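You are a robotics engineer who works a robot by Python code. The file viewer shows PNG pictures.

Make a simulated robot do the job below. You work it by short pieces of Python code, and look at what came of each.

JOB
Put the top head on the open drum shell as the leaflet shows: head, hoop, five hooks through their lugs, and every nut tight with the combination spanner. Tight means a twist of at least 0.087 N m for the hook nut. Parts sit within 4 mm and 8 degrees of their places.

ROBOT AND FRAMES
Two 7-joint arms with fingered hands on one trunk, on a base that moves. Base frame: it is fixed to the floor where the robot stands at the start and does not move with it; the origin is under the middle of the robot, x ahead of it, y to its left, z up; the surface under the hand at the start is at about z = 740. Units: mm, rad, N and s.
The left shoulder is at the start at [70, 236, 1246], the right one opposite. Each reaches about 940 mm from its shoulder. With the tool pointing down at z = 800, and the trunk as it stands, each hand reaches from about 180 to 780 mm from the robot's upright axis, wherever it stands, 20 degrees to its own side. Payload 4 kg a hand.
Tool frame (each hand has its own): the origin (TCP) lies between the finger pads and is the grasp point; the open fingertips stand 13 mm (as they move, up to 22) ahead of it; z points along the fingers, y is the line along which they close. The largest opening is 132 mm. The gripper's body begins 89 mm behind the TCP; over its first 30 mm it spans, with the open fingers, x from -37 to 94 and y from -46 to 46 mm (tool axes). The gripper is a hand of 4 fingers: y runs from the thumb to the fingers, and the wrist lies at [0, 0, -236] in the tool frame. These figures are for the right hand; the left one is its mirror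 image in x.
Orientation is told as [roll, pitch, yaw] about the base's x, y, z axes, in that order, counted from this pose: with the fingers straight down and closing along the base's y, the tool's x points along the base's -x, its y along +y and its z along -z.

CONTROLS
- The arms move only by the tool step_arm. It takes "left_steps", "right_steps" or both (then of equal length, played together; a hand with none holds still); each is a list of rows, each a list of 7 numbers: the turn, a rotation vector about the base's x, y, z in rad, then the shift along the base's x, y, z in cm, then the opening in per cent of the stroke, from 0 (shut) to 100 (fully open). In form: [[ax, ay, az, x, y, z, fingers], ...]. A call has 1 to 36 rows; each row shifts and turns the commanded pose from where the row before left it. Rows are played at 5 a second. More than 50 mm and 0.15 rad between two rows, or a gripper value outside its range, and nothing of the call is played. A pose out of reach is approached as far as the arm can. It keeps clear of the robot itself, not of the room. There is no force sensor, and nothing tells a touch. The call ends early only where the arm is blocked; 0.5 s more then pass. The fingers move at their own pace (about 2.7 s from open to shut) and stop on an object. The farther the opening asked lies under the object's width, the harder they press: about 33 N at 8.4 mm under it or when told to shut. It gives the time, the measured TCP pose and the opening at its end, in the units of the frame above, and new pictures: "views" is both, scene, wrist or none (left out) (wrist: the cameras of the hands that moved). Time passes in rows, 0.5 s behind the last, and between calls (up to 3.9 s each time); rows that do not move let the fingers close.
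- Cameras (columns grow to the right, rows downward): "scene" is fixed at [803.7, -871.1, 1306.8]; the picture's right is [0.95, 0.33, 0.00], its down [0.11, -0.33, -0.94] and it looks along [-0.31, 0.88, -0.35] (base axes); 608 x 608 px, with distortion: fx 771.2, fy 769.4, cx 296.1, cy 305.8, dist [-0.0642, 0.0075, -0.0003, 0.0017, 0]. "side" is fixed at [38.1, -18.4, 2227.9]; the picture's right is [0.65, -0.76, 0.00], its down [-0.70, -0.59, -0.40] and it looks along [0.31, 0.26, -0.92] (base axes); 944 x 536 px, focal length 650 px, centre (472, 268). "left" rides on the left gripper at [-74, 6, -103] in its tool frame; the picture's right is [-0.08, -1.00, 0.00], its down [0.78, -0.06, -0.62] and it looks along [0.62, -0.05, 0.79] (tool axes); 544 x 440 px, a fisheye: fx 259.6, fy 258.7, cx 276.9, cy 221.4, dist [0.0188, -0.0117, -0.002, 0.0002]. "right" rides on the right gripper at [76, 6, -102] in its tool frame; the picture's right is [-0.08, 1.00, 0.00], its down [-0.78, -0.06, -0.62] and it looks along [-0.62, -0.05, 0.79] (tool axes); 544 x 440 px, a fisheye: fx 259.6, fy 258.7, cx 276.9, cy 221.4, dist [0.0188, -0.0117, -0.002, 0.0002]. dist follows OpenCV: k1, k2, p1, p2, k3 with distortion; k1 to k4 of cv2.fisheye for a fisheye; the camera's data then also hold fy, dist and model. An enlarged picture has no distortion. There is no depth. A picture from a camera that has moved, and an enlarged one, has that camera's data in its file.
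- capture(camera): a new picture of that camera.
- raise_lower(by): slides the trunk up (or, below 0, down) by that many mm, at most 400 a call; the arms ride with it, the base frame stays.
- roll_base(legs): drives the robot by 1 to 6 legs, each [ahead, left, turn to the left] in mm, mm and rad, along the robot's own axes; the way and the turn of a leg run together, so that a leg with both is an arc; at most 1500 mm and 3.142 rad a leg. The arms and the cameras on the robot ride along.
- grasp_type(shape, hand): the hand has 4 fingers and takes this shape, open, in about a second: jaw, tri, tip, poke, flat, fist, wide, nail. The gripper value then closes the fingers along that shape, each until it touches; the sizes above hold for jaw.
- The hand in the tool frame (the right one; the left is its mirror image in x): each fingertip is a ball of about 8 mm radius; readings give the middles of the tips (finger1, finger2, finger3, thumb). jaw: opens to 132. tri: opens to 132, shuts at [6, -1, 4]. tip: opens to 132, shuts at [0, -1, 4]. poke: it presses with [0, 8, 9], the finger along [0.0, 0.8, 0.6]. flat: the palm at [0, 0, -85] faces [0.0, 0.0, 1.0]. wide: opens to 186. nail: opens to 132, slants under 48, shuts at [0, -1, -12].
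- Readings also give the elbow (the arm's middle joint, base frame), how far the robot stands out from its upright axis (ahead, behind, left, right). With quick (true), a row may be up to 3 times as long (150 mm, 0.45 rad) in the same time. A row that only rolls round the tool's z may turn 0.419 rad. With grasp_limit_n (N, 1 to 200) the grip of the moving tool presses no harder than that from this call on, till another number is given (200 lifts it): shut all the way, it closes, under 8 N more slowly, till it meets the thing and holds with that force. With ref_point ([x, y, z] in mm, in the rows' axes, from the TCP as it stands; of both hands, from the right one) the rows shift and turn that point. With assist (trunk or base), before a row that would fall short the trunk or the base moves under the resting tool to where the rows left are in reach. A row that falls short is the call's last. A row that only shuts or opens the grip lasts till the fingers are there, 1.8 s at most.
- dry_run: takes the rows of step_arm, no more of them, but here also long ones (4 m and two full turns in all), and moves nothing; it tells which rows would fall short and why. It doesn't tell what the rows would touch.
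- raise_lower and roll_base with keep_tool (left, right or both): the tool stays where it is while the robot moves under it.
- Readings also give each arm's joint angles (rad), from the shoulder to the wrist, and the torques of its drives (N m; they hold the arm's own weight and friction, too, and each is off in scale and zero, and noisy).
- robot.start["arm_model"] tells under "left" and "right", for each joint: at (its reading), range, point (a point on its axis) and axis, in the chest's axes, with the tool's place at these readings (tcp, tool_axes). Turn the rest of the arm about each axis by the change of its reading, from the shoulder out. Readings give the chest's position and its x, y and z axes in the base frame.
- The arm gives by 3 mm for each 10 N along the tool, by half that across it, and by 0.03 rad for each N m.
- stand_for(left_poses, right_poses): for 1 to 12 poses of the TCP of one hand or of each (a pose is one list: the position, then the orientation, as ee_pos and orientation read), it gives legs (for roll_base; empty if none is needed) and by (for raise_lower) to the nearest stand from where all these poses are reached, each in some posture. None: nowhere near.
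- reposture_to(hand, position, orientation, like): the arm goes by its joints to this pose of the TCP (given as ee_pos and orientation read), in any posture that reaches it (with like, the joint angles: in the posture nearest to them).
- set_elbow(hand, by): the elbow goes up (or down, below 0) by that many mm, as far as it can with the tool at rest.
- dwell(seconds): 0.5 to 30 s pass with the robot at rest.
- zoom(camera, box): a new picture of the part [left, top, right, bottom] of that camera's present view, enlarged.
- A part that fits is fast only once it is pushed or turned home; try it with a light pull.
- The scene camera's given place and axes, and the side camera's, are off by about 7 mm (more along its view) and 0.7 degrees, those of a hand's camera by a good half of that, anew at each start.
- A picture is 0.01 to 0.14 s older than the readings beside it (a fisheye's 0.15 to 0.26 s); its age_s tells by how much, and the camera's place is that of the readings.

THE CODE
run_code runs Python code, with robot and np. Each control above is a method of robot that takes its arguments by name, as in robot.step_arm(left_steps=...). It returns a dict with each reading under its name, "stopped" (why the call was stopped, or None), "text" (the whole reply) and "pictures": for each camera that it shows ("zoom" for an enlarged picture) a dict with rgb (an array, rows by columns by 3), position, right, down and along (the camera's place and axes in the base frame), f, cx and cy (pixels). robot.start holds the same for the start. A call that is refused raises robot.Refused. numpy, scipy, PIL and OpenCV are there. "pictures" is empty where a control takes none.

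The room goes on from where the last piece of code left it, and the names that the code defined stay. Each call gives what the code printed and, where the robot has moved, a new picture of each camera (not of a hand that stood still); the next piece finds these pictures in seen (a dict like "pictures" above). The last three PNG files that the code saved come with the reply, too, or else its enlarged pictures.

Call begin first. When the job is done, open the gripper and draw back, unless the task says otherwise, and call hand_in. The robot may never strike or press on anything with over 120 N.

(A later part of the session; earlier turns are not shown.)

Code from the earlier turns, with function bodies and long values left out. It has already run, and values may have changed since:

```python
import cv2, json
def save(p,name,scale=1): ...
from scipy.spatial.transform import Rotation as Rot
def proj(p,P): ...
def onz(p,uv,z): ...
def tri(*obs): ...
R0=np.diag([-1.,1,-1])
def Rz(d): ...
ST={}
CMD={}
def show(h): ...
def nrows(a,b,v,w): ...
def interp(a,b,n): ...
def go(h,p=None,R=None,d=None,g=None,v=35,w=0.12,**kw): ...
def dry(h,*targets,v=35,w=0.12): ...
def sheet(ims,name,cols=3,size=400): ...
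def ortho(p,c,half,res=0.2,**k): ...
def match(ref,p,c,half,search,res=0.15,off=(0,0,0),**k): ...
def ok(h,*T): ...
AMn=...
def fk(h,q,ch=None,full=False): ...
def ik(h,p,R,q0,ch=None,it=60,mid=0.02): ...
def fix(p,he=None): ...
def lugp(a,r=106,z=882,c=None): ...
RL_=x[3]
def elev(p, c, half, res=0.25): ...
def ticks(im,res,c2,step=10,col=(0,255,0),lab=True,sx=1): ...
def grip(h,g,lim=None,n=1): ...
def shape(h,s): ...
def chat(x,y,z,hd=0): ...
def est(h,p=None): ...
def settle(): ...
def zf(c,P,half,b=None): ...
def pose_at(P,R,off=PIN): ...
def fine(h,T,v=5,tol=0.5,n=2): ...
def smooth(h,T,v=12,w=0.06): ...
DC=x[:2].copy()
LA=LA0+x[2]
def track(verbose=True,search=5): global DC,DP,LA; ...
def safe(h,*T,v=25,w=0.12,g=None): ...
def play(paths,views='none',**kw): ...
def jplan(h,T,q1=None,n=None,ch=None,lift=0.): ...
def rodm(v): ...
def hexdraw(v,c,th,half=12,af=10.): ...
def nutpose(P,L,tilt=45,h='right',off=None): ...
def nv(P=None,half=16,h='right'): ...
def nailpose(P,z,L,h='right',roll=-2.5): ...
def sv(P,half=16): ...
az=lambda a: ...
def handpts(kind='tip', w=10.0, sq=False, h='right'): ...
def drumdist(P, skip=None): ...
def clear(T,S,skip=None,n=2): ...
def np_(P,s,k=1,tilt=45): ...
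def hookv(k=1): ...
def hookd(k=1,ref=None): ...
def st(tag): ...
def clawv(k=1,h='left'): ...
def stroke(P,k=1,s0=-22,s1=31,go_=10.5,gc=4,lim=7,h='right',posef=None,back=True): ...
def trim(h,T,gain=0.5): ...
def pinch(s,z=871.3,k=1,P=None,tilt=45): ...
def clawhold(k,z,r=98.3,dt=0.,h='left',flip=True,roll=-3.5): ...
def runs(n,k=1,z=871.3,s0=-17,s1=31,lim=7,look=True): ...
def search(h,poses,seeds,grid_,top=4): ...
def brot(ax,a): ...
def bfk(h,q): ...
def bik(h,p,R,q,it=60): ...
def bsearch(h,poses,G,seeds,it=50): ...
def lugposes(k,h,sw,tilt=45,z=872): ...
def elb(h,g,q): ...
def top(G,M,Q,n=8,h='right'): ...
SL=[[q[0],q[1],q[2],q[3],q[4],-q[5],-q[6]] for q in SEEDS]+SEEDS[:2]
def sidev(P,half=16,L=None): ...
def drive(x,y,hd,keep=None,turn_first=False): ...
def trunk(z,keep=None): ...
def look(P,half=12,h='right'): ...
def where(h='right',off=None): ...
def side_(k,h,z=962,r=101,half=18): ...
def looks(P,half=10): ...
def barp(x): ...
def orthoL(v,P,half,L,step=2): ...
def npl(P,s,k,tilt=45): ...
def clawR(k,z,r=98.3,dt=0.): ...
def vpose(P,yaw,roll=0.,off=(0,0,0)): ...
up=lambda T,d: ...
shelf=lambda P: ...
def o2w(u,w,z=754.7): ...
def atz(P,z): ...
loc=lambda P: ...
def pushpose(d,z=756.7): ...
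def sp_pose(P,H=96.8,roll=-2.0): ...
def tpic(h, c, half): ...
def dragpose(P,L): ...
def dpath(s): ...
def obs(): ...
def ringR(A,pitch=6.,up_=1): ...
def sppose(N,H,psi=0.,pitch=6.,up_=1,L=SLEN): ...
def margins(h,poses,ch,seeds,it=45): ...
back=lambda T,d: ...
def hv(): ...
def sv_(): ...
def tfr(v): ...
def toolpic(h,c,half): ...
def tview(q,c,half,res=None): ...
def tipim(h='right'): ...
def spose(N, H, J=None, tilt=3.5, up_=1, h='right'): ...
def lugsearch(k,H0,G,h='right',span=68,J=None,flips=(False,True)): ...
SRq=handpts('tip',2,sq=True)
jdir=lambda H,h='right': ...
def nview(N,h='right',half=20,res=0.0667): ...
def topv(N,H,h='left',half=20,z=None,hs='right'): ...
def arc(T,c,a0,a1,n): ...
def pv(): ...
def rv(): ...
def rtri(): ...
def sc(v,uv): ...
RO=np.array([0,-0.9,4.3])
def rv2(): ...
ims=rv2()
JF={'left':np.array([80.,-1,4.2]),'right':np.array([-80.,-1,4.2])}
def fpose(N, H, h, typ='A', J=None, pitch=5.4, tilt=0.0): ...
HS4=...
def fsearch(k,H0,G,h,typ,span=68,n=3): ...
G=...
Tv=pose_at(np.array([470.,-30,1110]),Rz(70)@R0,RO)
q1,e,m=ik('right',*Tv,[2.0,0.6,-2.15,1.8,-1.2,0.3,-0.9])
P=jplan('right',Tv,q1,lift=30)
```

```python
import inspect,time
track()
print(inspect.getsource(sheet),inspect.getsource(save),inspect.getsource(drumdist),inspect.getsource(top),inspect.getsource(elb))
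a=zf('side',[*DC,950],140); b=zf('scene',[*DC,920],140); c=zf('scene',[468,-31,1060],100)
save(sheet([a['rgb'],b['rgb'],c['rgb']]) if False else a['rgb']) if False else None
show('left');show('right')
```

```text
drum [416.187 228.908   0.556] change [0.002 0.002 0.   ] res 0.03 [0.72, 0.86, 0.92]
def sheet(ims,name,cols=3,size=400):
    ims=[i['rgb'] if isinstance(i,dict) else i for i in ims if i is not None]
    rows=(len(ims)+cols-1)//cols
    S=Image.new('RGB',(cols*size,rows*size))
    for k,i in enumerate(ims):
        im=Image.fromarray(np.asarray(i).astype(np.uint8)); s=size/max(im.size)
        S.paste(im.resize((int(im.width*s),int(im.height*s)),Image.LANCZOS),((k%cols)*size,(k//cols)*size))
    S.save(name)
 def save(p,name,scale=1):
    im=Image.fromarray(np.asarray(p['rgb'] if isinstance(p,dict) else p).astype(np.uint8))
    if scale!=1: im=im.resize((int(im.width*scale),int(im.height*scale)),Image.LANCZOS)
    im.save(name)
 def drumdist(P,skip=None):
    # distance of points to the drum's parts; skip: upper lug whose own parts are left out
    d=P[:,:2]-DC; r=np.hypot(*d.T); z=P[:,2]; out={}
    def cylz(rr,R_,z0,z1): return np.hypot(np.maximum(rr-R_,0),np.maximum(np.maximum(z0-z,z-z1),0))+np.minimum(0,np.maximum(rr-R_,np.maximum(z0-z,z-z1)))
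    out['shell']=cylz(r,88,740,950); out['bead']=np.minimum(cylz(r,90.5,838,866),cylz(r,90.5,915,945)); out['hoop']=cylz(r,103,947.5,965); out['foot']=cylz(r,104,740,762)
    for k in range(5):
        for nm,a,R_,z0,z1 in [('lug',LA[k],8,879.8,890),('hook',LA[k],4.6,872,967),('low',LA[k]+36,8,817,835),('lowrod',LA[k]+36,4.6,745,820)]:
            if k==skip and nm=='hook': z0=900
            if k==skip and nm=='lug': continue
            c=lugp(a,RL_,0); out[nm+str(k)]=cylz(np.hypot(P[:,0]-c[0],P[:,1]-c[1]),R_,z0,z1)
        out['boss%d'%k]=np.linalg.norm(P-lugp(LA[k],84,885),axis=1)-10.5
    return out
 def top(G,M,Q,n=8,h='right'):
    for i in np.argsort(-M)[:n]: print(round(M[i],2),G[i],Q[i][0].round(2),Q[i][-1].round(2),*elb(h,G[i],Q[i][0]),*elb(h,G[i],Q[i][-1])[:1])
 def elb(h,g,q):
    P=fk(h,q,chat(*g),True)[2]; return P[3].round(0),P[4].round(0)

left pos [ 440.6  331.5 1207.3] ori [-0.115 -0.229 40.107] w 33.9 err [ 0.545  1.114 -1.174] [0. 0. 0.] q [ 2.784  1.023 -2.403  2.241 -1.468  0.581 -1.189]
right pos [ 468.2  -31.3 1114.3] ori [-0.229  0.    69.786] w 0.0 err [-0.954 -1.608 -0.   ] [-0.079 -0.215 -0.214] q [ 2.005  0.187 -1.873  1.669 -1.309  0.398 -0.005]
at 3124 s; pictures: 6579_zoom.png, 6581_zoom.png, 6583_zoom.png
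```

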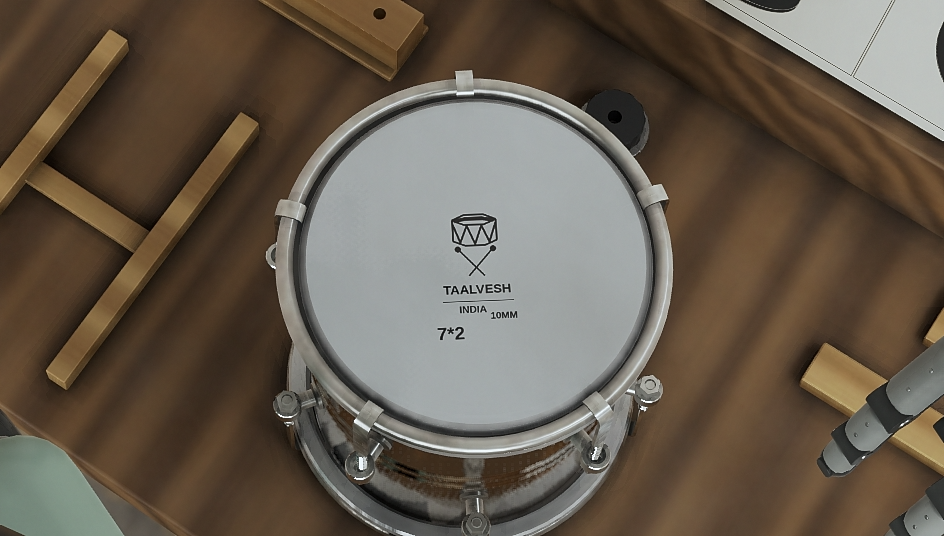

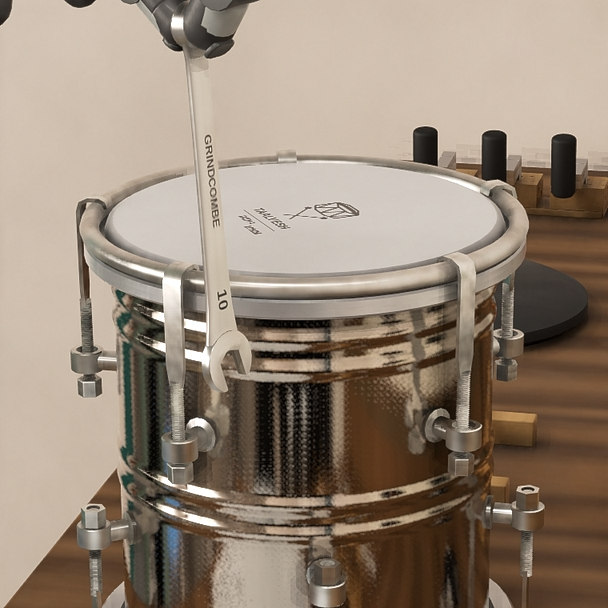

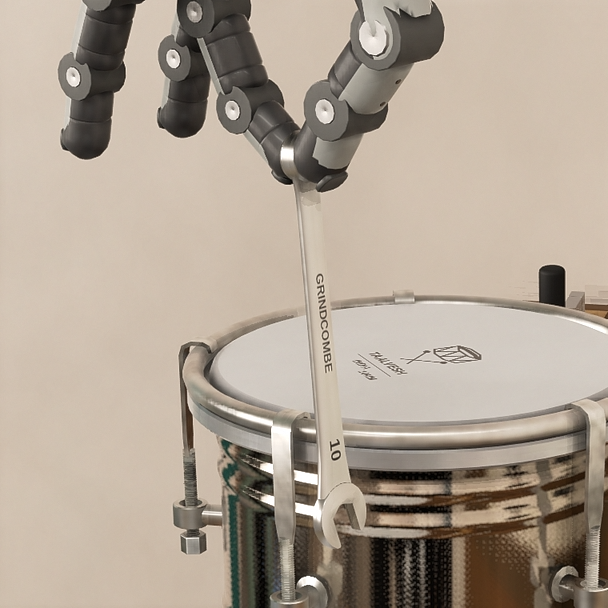

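```python
smooth('right',up(CMD['right'],45),v=12)
def vertR(psi): return Rz(psi)@R0
def levelX(A,h='left'):
    z=az(A); x=np.array([0,0,-1.]) if h=='left' else np.array([0,0,1.]); return np.c_[x,np.cross(z,x),z]
print(HS4,SL)
for G_ in [(20,130,1339,20),(20,130,1290,20),(0,130,1339,25)]:
  for RC,A in [((400,470,960),-75),((400,450,1000),-75),((420,430,1040),-70),((420,430,1040),-60)]:
    RC=np.array(RC,float); TR=pose_at(RC,vertR(A),RO); TL=pose_at(RC-[0,0,47],levelX(A),np.array([0,-1,4.2]))
    sl=np.array(HS4); sl[:,5:]*=-1
    M,Q=bsearch('left',[back(TL,70),TL],[G_],sl); M2,Q2=bsearch('right',[TR],[G_],[[2.0,0.2,-1.9,1.7,-1.3,0.4,2.3],[2.0,0.2,-1.9,1.7,-1.3,0.4,-2.3]])
    print(G_,RC,A,M.round(2),Q[0][-1].round(2),elb('left',G_,Q[0][-1])[0],M2.round(2),Q2[0][0].round(2),elb('right',G_,Q2[0][0])[0])
```

```text
[[0.3, 0.3, -0.8, 1.6, 0.5, 0, 0], [0.9, 0.8, -1.5, 1.7, 0.2, 0.5, 0.9], [0.9, 0.8, -1.5, 1.7, 0.2, 0.5, -2.0], [0.0, 0.3, -1.0, 1.6, 1.0, -0.3, -2.5]] [[1.8, 0.3, -2.0, 1.8, -1.1, -0.1, -0.0], [1.2, 1.0, -1.4, 1.8, -0.8, -0.2, 0.5], [2.0, 0.6, -1.6, 1.2, -1.0, 1.0, -1.5], [2.0, 0.6, -1.6, 1.2, -1.0, -1.0, 1.5], [1.8, 0.3, -2.0, 1.8, -1.1, 0.1, 0.0], [1.2, 1.0, -1.4, 1.8, -0.8, 0.2, -0.5]]
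(20, 130, 1339, 20) [400. 470. 960.] -75 [0.41] [ 0.83  0.87 -1.64  1.11 -0.1   1.4   2.26] [  92.  669. 1173.] [0.] [ 1.51 -0.39 -1.73  0.95 -1.43  0.04  3.  ] [ 401.  190. 1317.]
(20, 130, 1339, 20) [ 400.  450. 1000.] -75 [0.54] [ 0.85  0.97 -1.58  1.32 -0.17  1.28  2.25] [  72.  685. 1194.] [0.] [ 1.97 -0.4  -2.18  1.32 -0.89  0.54 -2.83] [ 386.  182. 1444.]
(20, 130, 1339, 20) [ 420.  430. 1040.] -70 [0.72] [ 0.74  1.03 -1.35  1.5  -0.25  1.1   2.28] [  44.  690. 1194.] [0.05] [ 2.13 -0.35 -2.24  1.43 -0.75  0.63 -2.85] [ 381.  162. 1491.]
(20, 130, 1339, 20) [ 420.  430. 1040.] -60 [0.77] [ 0.23  0.94 -0.62  1.61 -0.66  0.86  2.05] [ -16.  655. 1133.] [0.07] [ 1.82 -0.24 -1.85  1.29 -1.31  0.33  2.93] [ 430.  149. 1413.]
(20, 130, 1290, 20) [400. 470. 960.] -75 [0.49] [ 0.88  0.98 -1.59  1.29 -0.18  1.33  2.26] [  71.  688. 1152.] [-0.17] [ 1.61 -0.38 -1.69  1.   -1.47  0.11  3.  ] [ 404.  188. 1301.]
(20, 130, 1290, 20) [ 400.  450. 1000.] -75 [0.61] [ 0.7   0.99 -1.14  1.4  -0.78  1.18  1.92] [  51.  685. 1137.] [0.01] [ 2.1  -0.39 -2.16  1.36 -0.86  0.63 -2.79] [ 375.  173. 1433.]
(20, 130, 1290, 20) [ 420.  430. 1040.] -70 [0.68] [ 0.71  1.1  -1.2   1.63 -0.33  1.04  2.32] [  25.  697. 1159.] [0.06] [ 2.25 -0.34 -2.23  1.45 -0.71  0.73 -2.82] [ 365.  152. 1476.]
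(20, 130, 1290, 20) [ 420.  430. 1040.] -60 [0.77] [ 0.18  0.99 -0.49  1.74 -0.65  0.81  2.17] [ -30.  662. 1095.] [0.05] [ 1.94 -0.24 -1.85  1.3  -1.31  0.45  2.95] [ 420.  144. 1403.]
(0, 130, 1339, 25) [400. 470. 960.] -75 [0.35] [ 0.92  0.69 -1.7   0.94 -0.15  1.45  2.26] [  86.  647. 1163.] [0.04] [ 1.87 -0.36 -2.27  1.24 -0.86  0.51 -2.85] [ 381.  208. 1413.]
(0, 130, 1339, 25) [ 400.  450. 1000.] -75 [0.5] [ 0.95  0.79 -1.64  1.17 -0.24  1.32  2.24] [  65.  668. 1184.] [0.11] [ 1.98 -0.29 -2.23  1.39 -0.86  0.52 -2.81] [ 389.  186. 1452.]
(0, 130, 1339, 25) [ 420.  430. 1040.] -70 [0.72] [ 0.86  0.86 -1.41  1.37 -0.35  1.12  2.25] [  37.  675. 1182.] [0.16] [ 2.12 -0.24 -2.29  1.48 -0.74  0.61 -2.85] [ 384.  166. 1497.]
(0, 130, 1339, 25) [ 420.  430. 1040.] -60 [0.68] [ 0.67  0.94 -1.24  1.53 -0.24  0.92  2.32] [ -10.  675. 1168.] [0.07] [ 2.19 -0.29 -2.39  1.5  -0.58  0.65 -2.93] [ 366.  172. 1510.]
at 3126 s; pictures: scene, right, side
```

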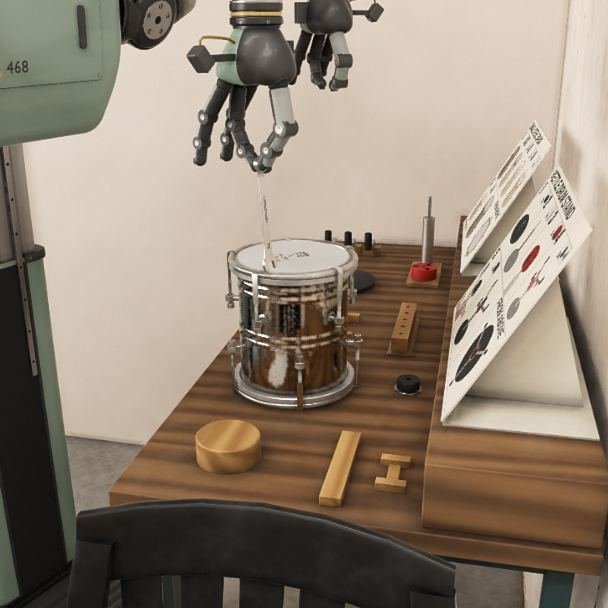

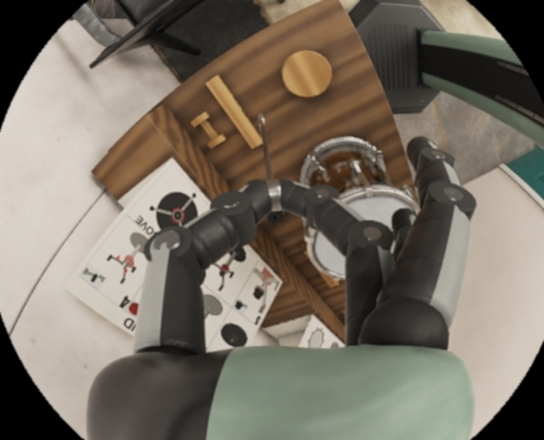

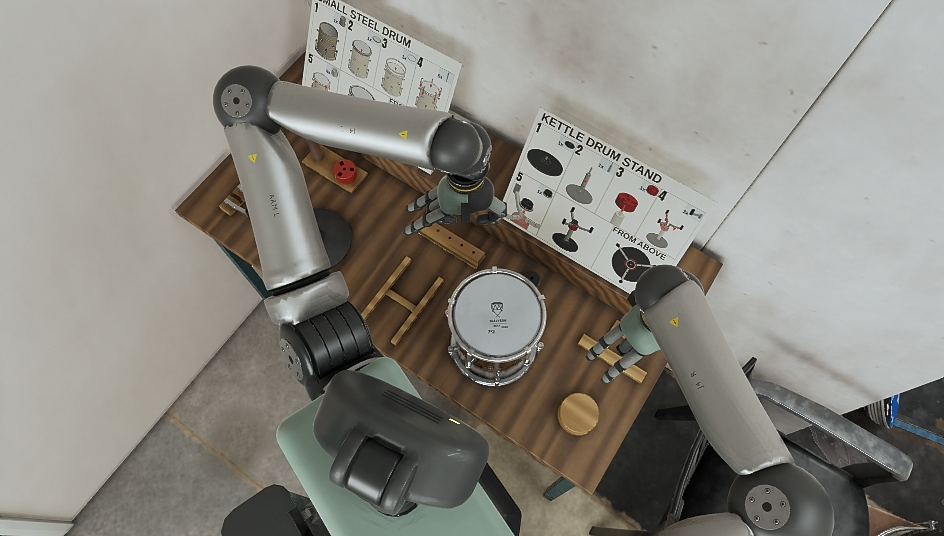

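```python
print(AMn['left']['rng'].T,AMn['right']['rng'].T, ST['robot x, y, heading'],ST['chest position'])
G_=(-24,108,1339,-14.7); sl=np.array(HS4); sl[:,5:]*=-1
res=[]
for zc in (1339,1400):
  G_=(-24,108,zc,-14.7)
  for RC in [(450,-20,1100),(450,30,1100),(500,0,1100),(520,40,1120),(420,-20,1120),(500,-30,1050)]:
    for A in (-40,-55,-70):
        RC=np.array(RC,float); TR=pose_at(RC,vertR(A),RO); TL=pose_at(RC-[0,0,47],levelX(A),np.array([0,-1,4.2]))
        M,Q=bsearch('left',[back(TL,70),TL],[G_],sl); M2,Q2=bsearch('right',[TR],[G_],[[2.0,0.2,-1.9,1.7,-1.3,0.4,2.3],[2.0,0.2,-1.9,1.7,-1.3,0.4,-2.3]])
        res.append((min(M[0],M2[0]),zc,RC,A,M.round(2),Q[0][-1].round(2),*elb('left',G_,Q[0][-1]),M2.round(2),Q2[0][0].round(2),elb('right',G_,Q2[0][0])[0]))
res.sort(key=lambda r:-r[0])
for r in res[:12]: print(*r[1:])
```

```text
[[-1.152 -0.401 -2.566  0.035 -1.466 -2.007 -3.002]
 [ 2.967  2.566  2.566  2.513  1.466  2.007  3.002]] [[-1.152 -0.401 -2.566  0.035 -1.466 -2.007 -3.002]
 [ 2.967  2.566  2.566  2.513  1.466  2.007  3.002]] [-24.4, 107.8, -0.257] [-17.4, 106.5, 1340.1]
1339 [ 500.  -30. 1050.] -40 [0.43] [ 0.25  0.57 -1.25  1.94  0.77 -0.22  1.93] [ 228.  453. 1043.] [262. 179. 987.] [0.41] [ 2.    0.06 -2.13  1.52 -1.06  0.46  1.9 ] [ 298. -214. 1470.]
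1400 [ 450.  -20. 1100.] -55 [0.4] [ 0.37  0.77 -1.43  1.99  0.67 -0.07  2.12] [ 258.  506. 1151.] [ 270.  243. 1048.] [0.42] [ 2.01  0.11 -2.09  1.73 -1.05  0.36  2.3 ] [ 292. -232. 1534.]
1400 [ 500.  -30. 1050.] -40 [0.61] [ 0.09  0.47 -1.09  1.76  0.65 -0.03  1.92] [ 181.  436. 1082.] [ 257.  176. 1001.] [0.4] [ 1.85  0.06 -2.12  1.48 -1.07  0.33  1.87] [ 314. -217. 1483.]
1339 [ 500.  -30. 1050.] -55 [0.46] [ 0.47  0.76 -1.4   1.92  0.59 -0.1   2.23] [ 283.  494. 1098.] [322. 234. 997.] [0.4] [ 2.    0.06 -2.12  1.52 -1.07  0.45  2.16] [ 299. -214. 1469.]
1400 [ 500.  -30. 1050.] -55 [0.65] [ 0.39  0.68 -1.39  1.73  0.6   0.04  2.23] [ 266.  476. 1136.] [ 316.  231. 1006.] [0.4] [ 1.85  0.06 -2.12  1.48 -1.07  0.33  2.13] [ 314. -217. 1482.]
1400 [ 500.    0. 1100.] -55 [0.47] [ 0.44  0.82 -1.4   1.92  0.6  -0.03  2.25] [ 274.  515. 1169.] [ 319.  263. 1051.] [0.39] [ 1.97 -0.01 -2.11  1.48 -1.07  0.44  2.2 ] [ 307. -192. 1520.]
1400 [ 500.    0. 1100.] -40 [0.43] [ 0.22  0.65 -1.25  1.95  0.78 -0.18  1.98] [ 224.  478. 1115.] [ 261.  209. 1041.] [0.39] [ 1.97 -0.01 -2.11  1.48 -1.06  0.45  1.94] [ 307. -191. 1521.]
1400 [ 450.  -20. 1100.] -40 [0.39] [ 0.09  0.56 -1.23  2.    0.8  -0.14  1.81] [ 183.  463. 1094.] [ 209.  187. 1042.] [0.43] [ 2.01  0.11 -2.1   1.73 -1.04  0.36  2.04] [ 292. -230. 1536.]
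1400 [ 450.  -20. 1100.] -70 [0.49] [ 0.5   0.87 -1.44  1.93  0.41  0.14  2.3 ] [ 286.  524. 1187.] [ 335.  277. 1061.] [0.39] [ 1.99  0.12 -2.07  1.73 -1.08  0.35  2.55] [ 293. -235. 1529.]
1339 [ 500.  -30. 1050.] -70 [0.57] [ 0.56  0.83 -1.35  1.84  0.31  0.16  2.38] [ 301.  510. 1126.] [ 383.  266. 1012.] [0.38] [ 1.99  0.06 -2.11  1.52 -1.08  0.44  2.41] [ 299. -216. 1467.]
1339 [ 500.    0. 1100.] -70 [0.43] [ 0.6   0.97 -1.34  1.99  0.3   0.12  2.44] [ 300.  545. 1162.] [ 385.  297. 1059.] [0.38] [ 2.1  -0.   -2.1   1.49 -1.09  0.57  2.46] [ 289. -189. 1501.]
1400 [ 500.  -30. 1050.] -70 [0.75] [ 0.05  0.49 -0.56  1.65 -0.34  0.29  1.94] [ 184.  450. 1088.] [ 385.  264. 1024.] [0.38] [ 1.84  0.06 -2.1   1.47 -1.09  0.32  2.38] [ 314. -219. 1479.]
at 3126 s; pictures: none, as the robot has not moved
```

```python
trunk(1400)
RC=np.array([480,5,1115.]); A=-60
TR=pose_at(RC,vertR(A),RO); TL=pose_at(RC-[0,0,47],levelX(A),np.array([0,-1,4.2]))
T1=pose_at((RC+[0,0,50]),vertR(5),RO)
assert ok('right',T1,TR)
go('right',*T1,v=15,w=0.08); go('right',*TR,v=15,w=0.08); show('right')
TLp=up(back(TL,110),25)
q1,e,m=ik('left',*TLp,[0.45,0.8,-1.4,1.9,0.55,0,2.25],it=100); print(q1,e,m)
P=jplan('left',TLp,q1,lift=30)
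q0=np.array(ST['left_joint angles'])
for i,T in enumerate(P):
    f=fk('left',q0+(q1-q0)*(i+1)/len(P),full=True)[2]
    print(T[0].round(0),T[1][:,2].round(2),f[3].round(0),f[5].round(0),clear(T,handpts('tip',60,h='left'),n=1))
```

```text
trunk None [-16.0, 107.0, 1398.4]
right pos [ 482.1    5.6 1119. ] ori [  0.     -0.172 -59.759] w 0.0 err [ 1.321  0.15  -0.3  ] [-0.149 -0.086  0.241] q [ 1.92   0.061 -1.936  1.569 -1.229  0.344  2.29 ]
[ 0.093  1.192 -1.174  2.225  0.555  0.159  2.215] 3.9163881763783705e-13 0.2885658734894285
[ 440.  286. 1239.] [-0.05 -0.1  -0.99] [ 295.  562. 1559.] [ 449.  309. 1468.] [(257.1, 'hoop', 31)]
[ 432.  240. 1214.] [-0.12 -0.21 -0.97] [ 319.  558. 1535.] [ 456.  289. 1431.] [(232.3, 'hoop', 31)]
[ 417.  196. 1193.] [-0.19 -0.33 -0.93] [ 337.  554. 1507.] [ 459.  272. 1394.] [(212.8, 'hoop', 30)]
[ 399.  154. 1178.] [-0.25 -0.45 -0.86] [ 351.  552. 1478.] [ 457.  258. 1358.] [(193.1, 'hoop', 30)]
[ 381.  115. 1168.] [-0.31 -0.56 -0.77] [ 359.  552. 1447.] [ 452.  246. 1325.] [(177.7, 'hook1', 30)]
[ 366.   81. 1164.] [-0.34 -0.67 -0.66] [ 362.  553. 1415.] [ 444.  238. 1293.] [(169.5, 'hook1', 30)]
[ 354.   53. 1164.] [-0.34 -0.77 -0.54] [ 360.  555. 1384.] [ 434.  233. 1264.] [(166.2, 'hook1', 7)]
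[ 348.   31. 1166.] [-0.32 -0.85 -0.42] [ 352.  559. 1355.] [ 422.  231. 1237.] [(156.2, 'hook1', 9)]
[ 349.   16. 1168.] [-0.26 -0.92 -0.3 ] [ 340.  564. 1328.] [ 409.  232. 1211.] [(151.5, 'hook1', 9)]
[ 356.    9. 1168.] [-0.17 -0.97 -0.19] [ 325.  570. 1304.] [ 395.  237. 1187.] [(150.9, 'hook1', 9)]
[ 367.   11. 1163.] [-0.06 -0.99 -0.11] [ 306.  577. 1284.] [ 380.  245. 1165.] [(151.5, 'hook1', 9)]
[ 382.   22. 1154.] [ 0.07 -1.   -0.04] [ 284.  585. 1268.] [ 364.  257. 1144.] [(139.8, 'hook1', 62)]
[ 398.   41. 1138.] [ 0.22 -0.98 -0.  ] [ 260.  593. 1256.] [ 346.  272. 1125.] [(117.2, 'hoop', 85)]
[ 412.   69. 1118.] [ 0.36 -0.93  0.01] [ 236.  602. 1249.] [ 327.  289. 1108.] [(90.3, 'hoop', 86)]
[ 424.  104. 1093.] [ 0.5  -0.87 -0.  ] [ 212.  610. 1247.] [ 306.  309. 1093.] [(66.0, 'hoop', 87)]
at 3135 s; pictures: scene, right, left, side
```

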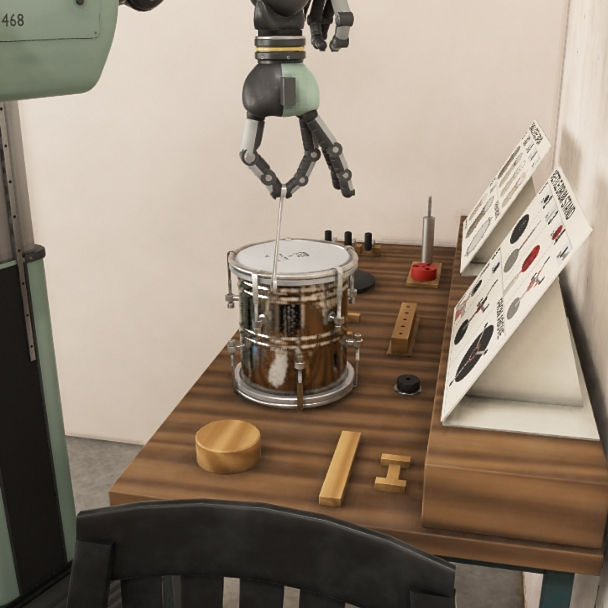

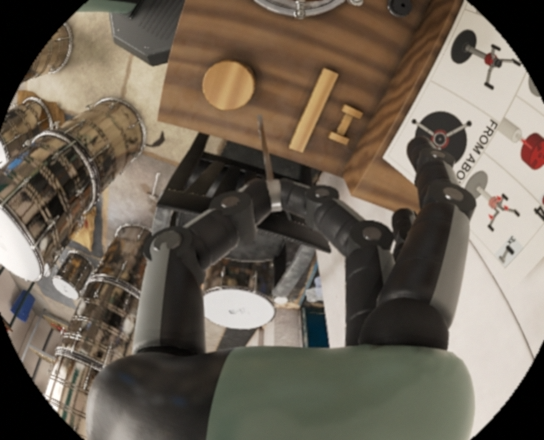

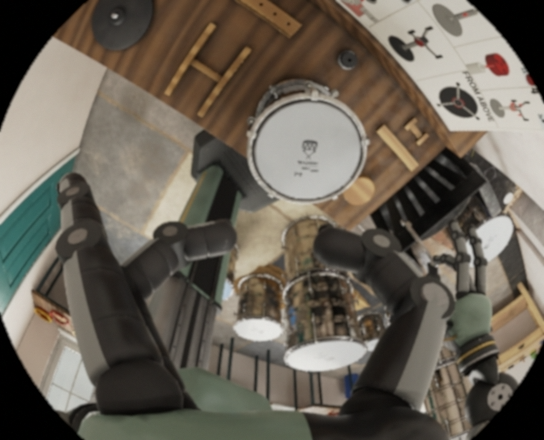

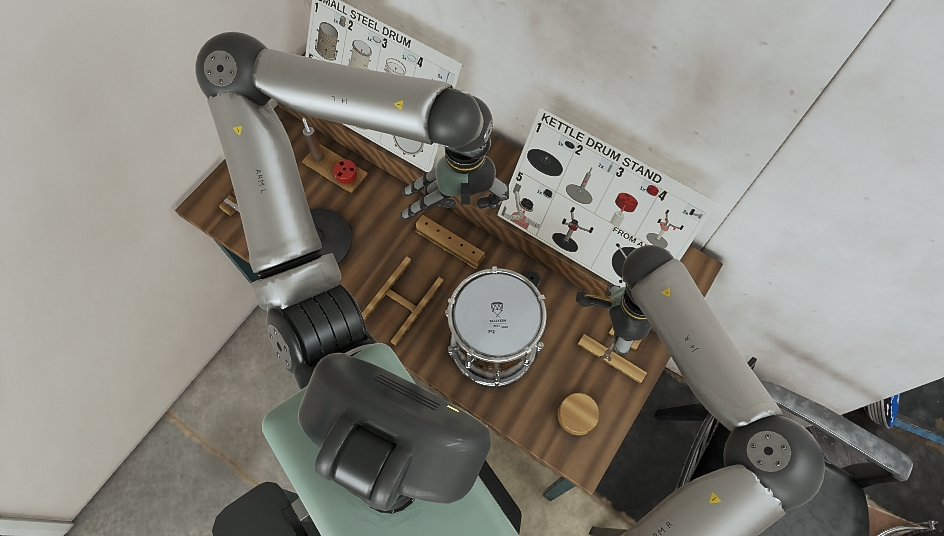

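```python
TLi=(TLp[0]+[40,130,70],TLp[1])
q1,e,m=ik('left',*TLi,[0.45,1.0,-1.4,1.9,0.55,0,2.25],it=100); print(q1,e,m)
P=jplan('left',TLi,q1,lift=0)
q0=np.array(ST['left_joint angles']); SRr=handpts('tip',10,h='right'); PR=CMD['right'][0]+SRr[:,:3]@CMD['right'][1].T
SLl=handpts('tip',60,h='left'); dm=[]
for i,T in enumerate(P):
    f=fk('left',q0+(q1-q0)*(i+1)/len(P),full=True)[2]; PL=T[0]+SLl[:,:3]@T[1].T
    d=(np.linalg.norm(PL[:,None]-PR[None],axis=2)-SLl[:,3][:,None]-SRr[:,3][None]).min(); dm.append(d)
    print(T[0].round(0),T[1][:,2].round(2),f[3].round(0),f[5].round(0),clear(T,SLl,n=1),round(d))
assert min(dm)>40 and e<1
print(dry('left',*P))
```

```text
[ 0.284  1.636 -1.336  2.242  0.735  0.387  2.584] 1.6778350759143919e-13 0.2709252315002968
[ 438.  290. 1236.] [-0.06 -0.12 -0.99] [ 288.  569. 1555.] [ 448.  317. 1472.] [(253.5, 'hoop', 31)] 150
[ 430.  250. 1210.] [-0.12 -0.25 -0.96] [ 304.  571. 1531.] [ 456.  307. 1439.] [(228.3, 'hoop', 31)] 119
[ 420.  213. 1190.] [-0.18 -0.37 -0.91] [ 315.  574. 1505.] [ 460.  299. 1407.] [(210.6, 'hoop', 30)] 95
[ 409.  180. 1177.] [-0.23 -0.49 -0.84] [ 321.  579. 1480.] [ 461.  294. 1377.] [(192.6, 'hoop', 30)] 80
[ 399.  151. 1169.] [-0.27 -0.6  -0.76] [ 323.  584. 1455.] [ 460.  291. 1349.] [(178.4, 'hoop', 30)] 71
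[ 393.  128. 1165.] [-0.28 -0.7  -0.66] [ 320.  589. 1432.] [ 457.  291. 1322.] [(167.7, 'hoop', 30)] 63
[ 390.  110. 1165.] [-0.27 -0.78 -0.56] [ 314.  596. 1412.] [ 452.  294. 1298.] [(160.1, 'hook1', 30)] 52
[ 392.   99. 1166.] [-0.24 -0.86 -0.46] [ 304.  603. 1394.] [ 446.  300. 1275.] [(155.2, 'hook1', 30)] 37
[ 397.   94. 1168.] [-0.18 -0.91 -0.36] [ 292.  610. 1380.] [ 439.  309. 1254.] [(148.4, 'hoop', 9)] 20
[ 405.   95. 1169.] [-0.11 -0.95 -0.27] [ 279.  617. 1370.] [ 430.  321. 1235.] [(143.0, 'hoop', 9)] 4
[ 415.  103. 1170.] [-0.03 -0.98 -0.2 ] [ 265.  624. 1364.] [ 421.  334. 1217.] [(140.9, 'hoop', 9)] -1
[ 426.  116. 1169.] [ 0.06 -0.99 -0.14] [ 251.  630. 1361.] [ 410.  350. 1202.] [(142.0, 'hoop', 9)] 12
[ 436.  134. 1168.] [ 0.16 -0.98 -0.09] [ 237.  636. 1362.] [ 398.  367. 1190.] [(146.1, 'hoop', 9)] 36
[ 446.  156. 1166.] [ 0.25 -0.97 -0.06] [ 225.  641. 1367.] [ 386.  384. 1179.] [(152.8, 'hoop', 85)] 68
[ 454.  181. 1164.] [ 0.34 -0.94 -0.03] [ 215.  646. 1374.] [ 372.  403. 1171.] [(143.1, 'hoop', 85)] 94
[ 460.  208. 1163.] [ 0.43 -0.9  -0.01] [ 208.  648. 1384.] [ 359.  421. 1166.] [(137.5, 'hoop', 85)] 106
[ 464.  234. 1163.] [ 0.5  -0.87 -0.  ] [ 204.  650. 1395.] [ 346.  439. 1163.] [(136.0, 'hoop', 85)] 118
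Traceback (most recent call last):
  File "code418", line 10, in <module>
    assert min(dm)>40 and e<1
           ^^^^^^^^^^^^^^^^^^
AssertionError
at 3135 s; pictures: none, as the robot has not moved
```

```python
def handd(TL_,TR_,SLl,SRr):
    PL=TL_[0]+SLl[:,:3]@TL_[1].T; PR=TR_[0]+SRr[:,:3]@TR_[1].T
    return (np.linalg.norm(PL[:,None]-PR[None],axis=2)-SLl[:,3][:,None]-SRr[:,3][None]).min()
n_=len(P); P2=[(T[0]+np.array([40,110,0])*4*((i+1)/n_)*(1-(i+1)/n_),T[1]) for i,T in enumerate(P)]
dm=[handd(T,CMD['right'],SLl,SRr) for T in P2]; print(np.round(dm))
t=dry('left',*P2); print(t)
assert min(dm)>50 and t.startswith('every')
def playp(h,P,v=30,w=0.12,**kw):
    path=[]; a=CMD[h]
    for b in P: path+=interp(a,b,nrows(a,b,v,w)); a=b
    return play({h:path},**kw)
playp('left',P2); show('left')
shape('left','jaw'); grip('left',35,lim=12)
safe('left',TLp); show('left'); print(ST['left_elbow'] if 'left_elbow' in ST else [k for k in ST])
```

```text
[175. 167. 160. 154. 149. 129. 103.  83.  74.  80.  85.  97. 113. 130. 129. 124. 118.]
every row is in reach
left fingertips at the last pose, as now bent (base frame): [[545.0, 291.0, 1187.0], [480.0, 254.0, 1164.0], [546.0, 293.0, 1141.0], [435.0, 229.0, 1163.0]]
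left pos [ 463.3  231.5 1164. ] ori [ 16.96  -89.954 -77.12 ] w 33.9 err [-0.466 -2.9    1.   ] [ 0.044  0.01  -0.161] q [ 1.431  1.655 -2.428  2.248  0.627  0.396  2.543]
left pos [ 423.4  102.4 1093.3] ori [  47.384  -89.84  -107.315] w 47.2 err [-0.366 -2.     0.3  ] [ 0.153 -0.048  0.069] q [ 0.923  1.154 -2.18   2.225  0.941  0.086  2.29 ]
[297.0, 582.9, 1283.8]
at 3152 s; pictures: scene, left, side
```

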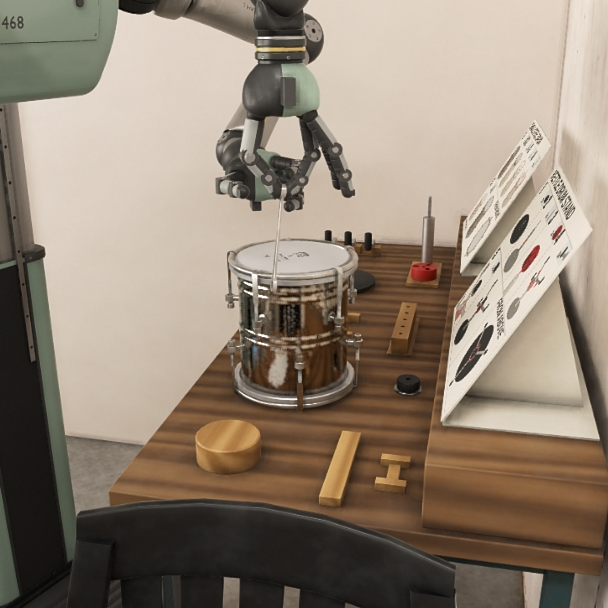

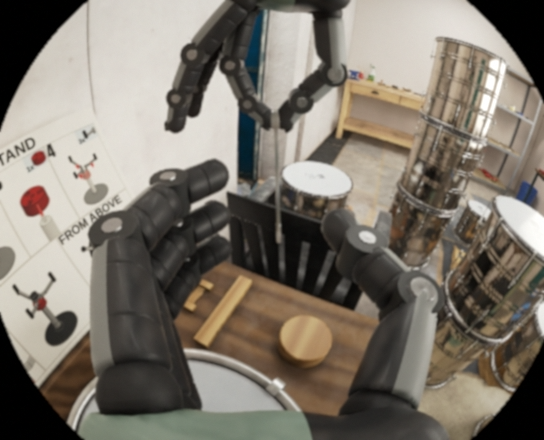

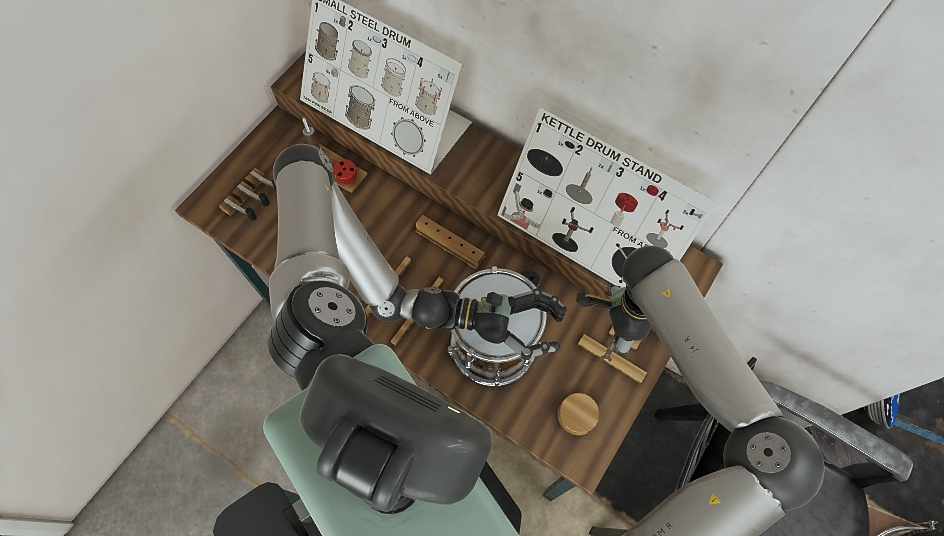

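```python
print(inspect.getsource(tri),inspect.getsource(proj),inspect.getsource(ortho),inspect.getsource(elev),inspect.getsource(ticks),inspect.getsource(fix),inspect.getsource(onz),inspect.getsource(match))
c=RC-[0,0,62]
V={k:zf(k,c,85) for k in ('scene','left','right','side')}
for k in V: print(k,V[k]['rgb'].shape,proj(V[k],RC),proj(V[k],RC-[0,0,124]))
save(V['scene'],'a.png');save(V['left'],'b.png');save(V['right'],'c.png')
```

```text
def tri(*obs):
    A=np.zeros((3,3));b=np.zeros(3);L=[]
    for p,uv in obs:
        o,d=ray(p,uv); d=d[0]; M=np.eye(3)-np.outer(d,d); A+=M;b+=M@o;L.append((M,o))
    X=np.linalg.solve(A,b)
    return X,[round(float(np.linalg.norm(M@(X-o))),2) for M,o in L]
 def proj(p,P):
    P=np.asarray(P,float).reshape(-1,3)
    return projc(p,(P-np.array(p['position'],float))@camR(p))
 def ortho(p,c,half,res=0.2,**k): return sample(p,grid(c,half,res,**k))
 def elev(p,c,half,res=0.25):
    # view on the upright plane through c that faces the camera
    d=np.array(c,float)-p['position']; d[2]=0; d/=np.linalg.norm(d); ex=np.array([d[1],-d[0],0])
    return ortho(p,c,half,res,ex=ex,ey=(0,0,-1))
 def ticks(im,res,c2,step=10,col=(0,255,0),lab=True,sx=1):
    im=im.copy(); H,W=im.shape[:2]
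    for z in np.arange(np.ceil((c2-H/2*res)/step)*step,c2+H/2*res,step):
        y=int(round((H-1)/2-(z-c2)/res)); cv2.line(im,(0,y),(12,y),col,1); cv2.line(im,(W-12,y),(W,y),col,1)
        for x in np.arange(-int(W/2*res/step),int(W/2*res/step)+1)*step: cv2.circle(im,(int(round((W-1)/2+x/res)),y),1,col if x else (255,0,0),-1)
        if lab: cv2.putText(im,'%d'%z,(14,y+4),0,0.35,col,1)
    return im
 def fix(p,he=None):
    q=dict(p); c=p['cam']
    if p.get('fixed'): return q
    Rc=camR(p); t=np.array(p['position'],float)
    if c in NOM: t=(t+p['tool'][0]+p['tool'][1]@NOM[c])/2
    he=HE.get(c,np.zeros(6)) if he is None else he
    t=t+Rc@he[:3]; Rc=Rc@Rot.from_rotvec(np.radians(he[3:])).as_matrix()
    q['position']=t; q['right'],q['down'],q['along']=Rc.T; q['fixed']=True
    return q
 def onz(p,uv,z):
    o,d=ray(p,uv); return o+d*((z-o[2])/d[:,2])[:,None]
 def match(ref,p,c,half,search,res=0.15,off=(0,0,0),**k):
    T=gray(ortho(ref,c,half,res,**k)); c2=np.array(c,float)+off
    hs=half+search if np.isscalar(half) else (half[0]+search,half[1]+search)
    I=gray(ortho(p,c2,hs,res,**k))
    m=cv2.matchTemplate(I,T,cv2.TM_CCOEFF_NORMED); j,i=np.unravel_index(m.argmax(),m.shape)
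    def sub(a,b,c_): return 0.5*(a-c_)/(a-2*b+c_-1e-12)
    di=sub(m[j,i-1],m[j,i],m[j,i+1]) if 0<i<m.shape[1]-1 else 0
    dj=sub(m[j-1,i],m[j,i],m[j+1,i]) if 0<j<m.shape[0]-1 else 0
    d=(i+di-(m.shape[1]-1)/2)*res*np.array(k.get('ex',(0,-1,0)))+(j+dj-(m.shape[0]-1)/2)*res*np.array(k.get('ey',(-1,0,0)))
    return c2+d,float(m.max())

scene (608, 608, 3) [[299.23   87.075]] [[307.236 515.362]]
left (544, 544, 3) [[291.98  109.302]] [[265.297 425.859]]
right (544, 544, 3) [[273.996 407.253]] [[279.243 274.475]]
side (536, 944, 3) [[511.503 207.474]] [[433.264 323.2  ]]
at 3152 s; pictures: scene, left, side, a.png, b.png, c.png
```

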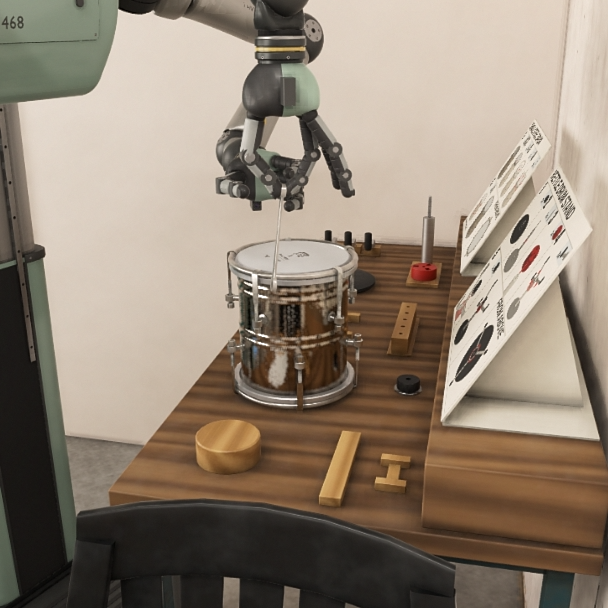

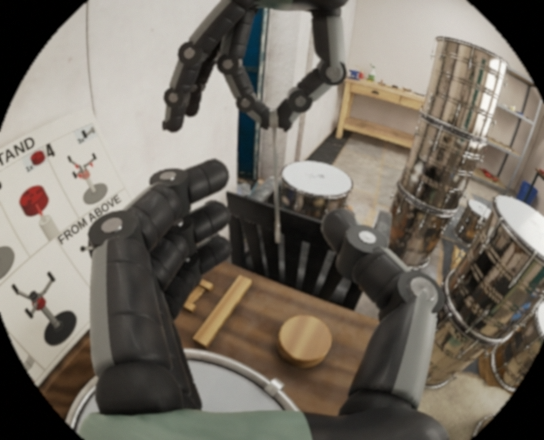

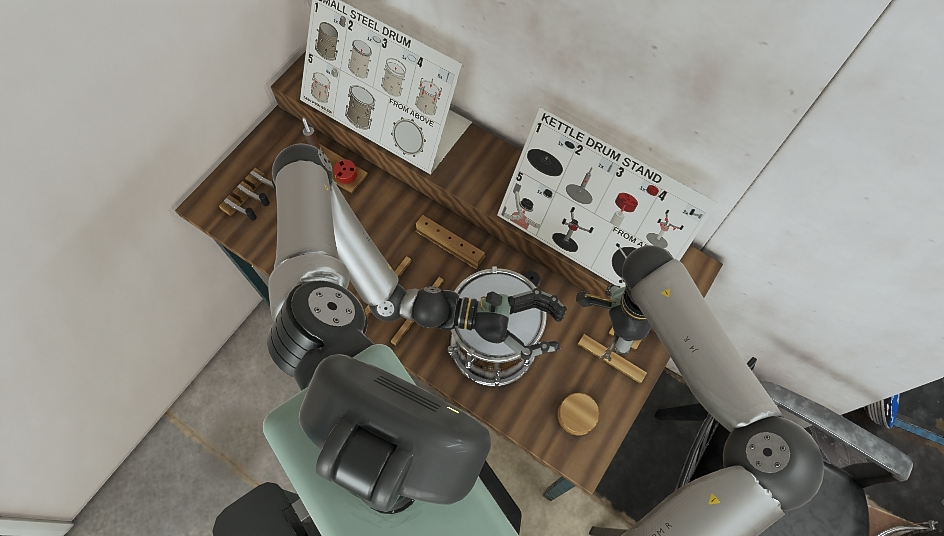

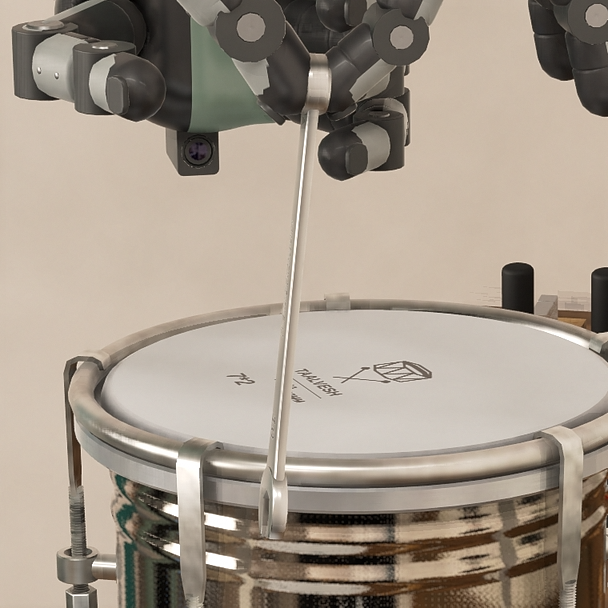

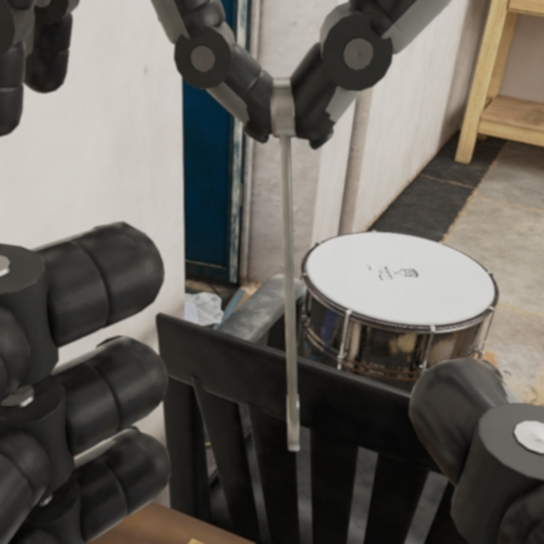

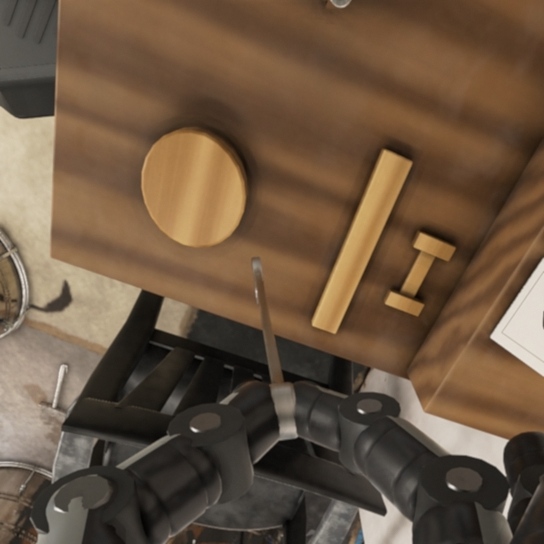

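```python
Rg,e1=tri((V['scene'],(318,83)),(V['left'],(283,107)),(V['right'],(284,410)))
Jg,e2=tri((V['scene'],(273,508)),(V['left'],(293,424)),(V['right'],(258,275)))
print(Rg,e1,Jg,e2,np.linalg.norm(Rg-Jg)); t,R=est('right'); print((Rg-t)@R,(Jg-t)@R)
im=V['side']['rgb'].copy()
for p in (Rg,Jg): cv2.circle(im,tuple(int(x) for x in proj(V['side'],p)[0]),3,(0,255,0),-1)
save(im,'a.png')
```

```text
[ 483.471    6.099 1115.658] [1.58, 0.97, 0.65] [470.402   0.734 993.706] [0.74, 0.65, 0.22] 122.7678274140403
[-0.751  1.467  3.811] [  1.482 -12.52  125.759]
at 3152 s; pictures: a.png
```

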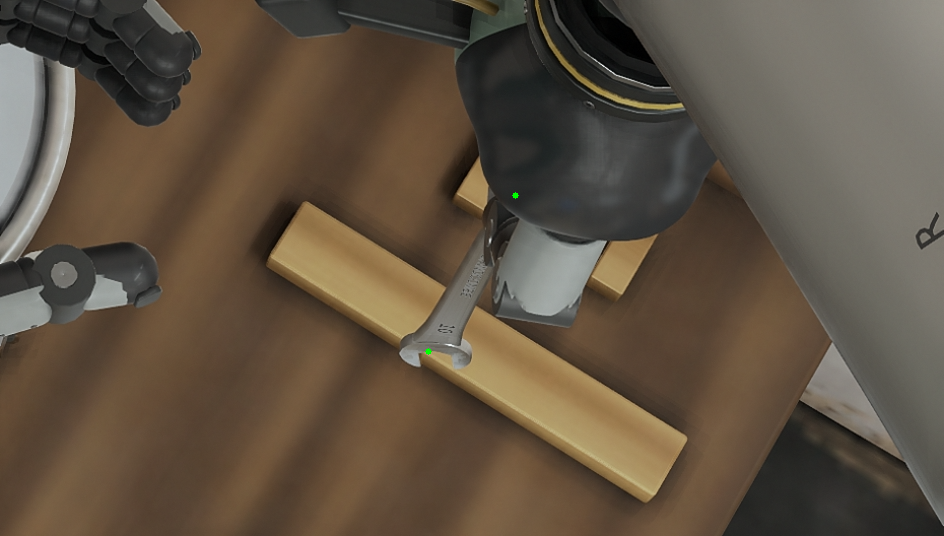

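```python
xs=(Jg-Rg)/np.linalg.norm(Jg-Rg); zs=az(A)-xs*(az(A)@xs); zs/=np.linalg.norm(zs); RL=np.c_[xs,np.cross(zs,xs),zs]
Pg=Rg+xs*46.5; TL=pose_at(Pg,RL,np.array([0,-1,4.5]))
grip('left',22)
def jawpts(w=30.,h='left'):
    S=[]
    def cap_(a,b,ra,rb,n=5):
        for s in np.linspace(0,1,n): S.append([*(np.array(a)*(1-s)+np.array(b)*s),ra*(1-s)+rb*s])
    d=(w-11)/2
    cap_((0,-15.5-d,3),(0,-25.5-d,-14),9.3,11); cap_((0,-25.5-d,-14),(0,-45-0.7*d,-40),11,12.5); cap_((0,-45-0.7*d,-40),(0,-30,-92),12.5,12); S.append([0,-22-d,10,4])
    for x in (-23,0,23):
        cap_((x,12.4+d,5.4),(x,28.5+d,-8.5),8,10); cap_((x,28.5+d,-8.5),(x,42+0.7*d,-39.5),10,11); cap_((x,42+0.7*d,-39.5),(x,27,-92),11,11); S.append([x,13+d,12,4])
    for x in (-17,17):
        for y in (-27,0,27): cap_((x,y,-107),(x*0.8,y*0.5,-135),21,24,3)
    cap_((0,0,-150),(0,0,-236),33,45)
    for y in (-4,4): cap_((-50,y,-113),(-50,y,-128),12,12,2)
    cap_((78,6,-103),(88,6,-116),17,17,2)
    S=np.array(S)
    if h=='left': S[:,0]*=-1
    return S
SJ=jawpts(30); SRp=handpts('tip',2,h='right')
print([round(handd(back(TL,d),est('right'),SJ,SRp),1) for d in (80,50,30,10,0)],clear(TL,SJ))
safe('left',back(TL,70)); print(fine('left',back(TL,30),v=10)); show('left')
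save(zf('left',Pg,65),'a.png'); save(zf('scene',Pg,65),'b.png'); save(zf('side',Pg,65),'c.png')
```

```text
[np.float64(65.0), np.float64(38.3), np.float64(23.3), np.float64(11.6), np.float64(10.2)] [(43.7, 'hook1', 90), (44.7, 'hoop', 90)]
[-0.624 -0.004  0.486]
left pos [ 461.7   33.9 1070.6] ori [-85.543 -83.423  25.497] w 28.5 err [-0.486 -0.568  0.72 ] [-0.321 -0.176  0.025] q [ 0.904  0.941 -2.054  2.061  0.902 -0.051  2.475]
at 3159 s; pictures: scene, left, side, a.png, b.png, c.png
```

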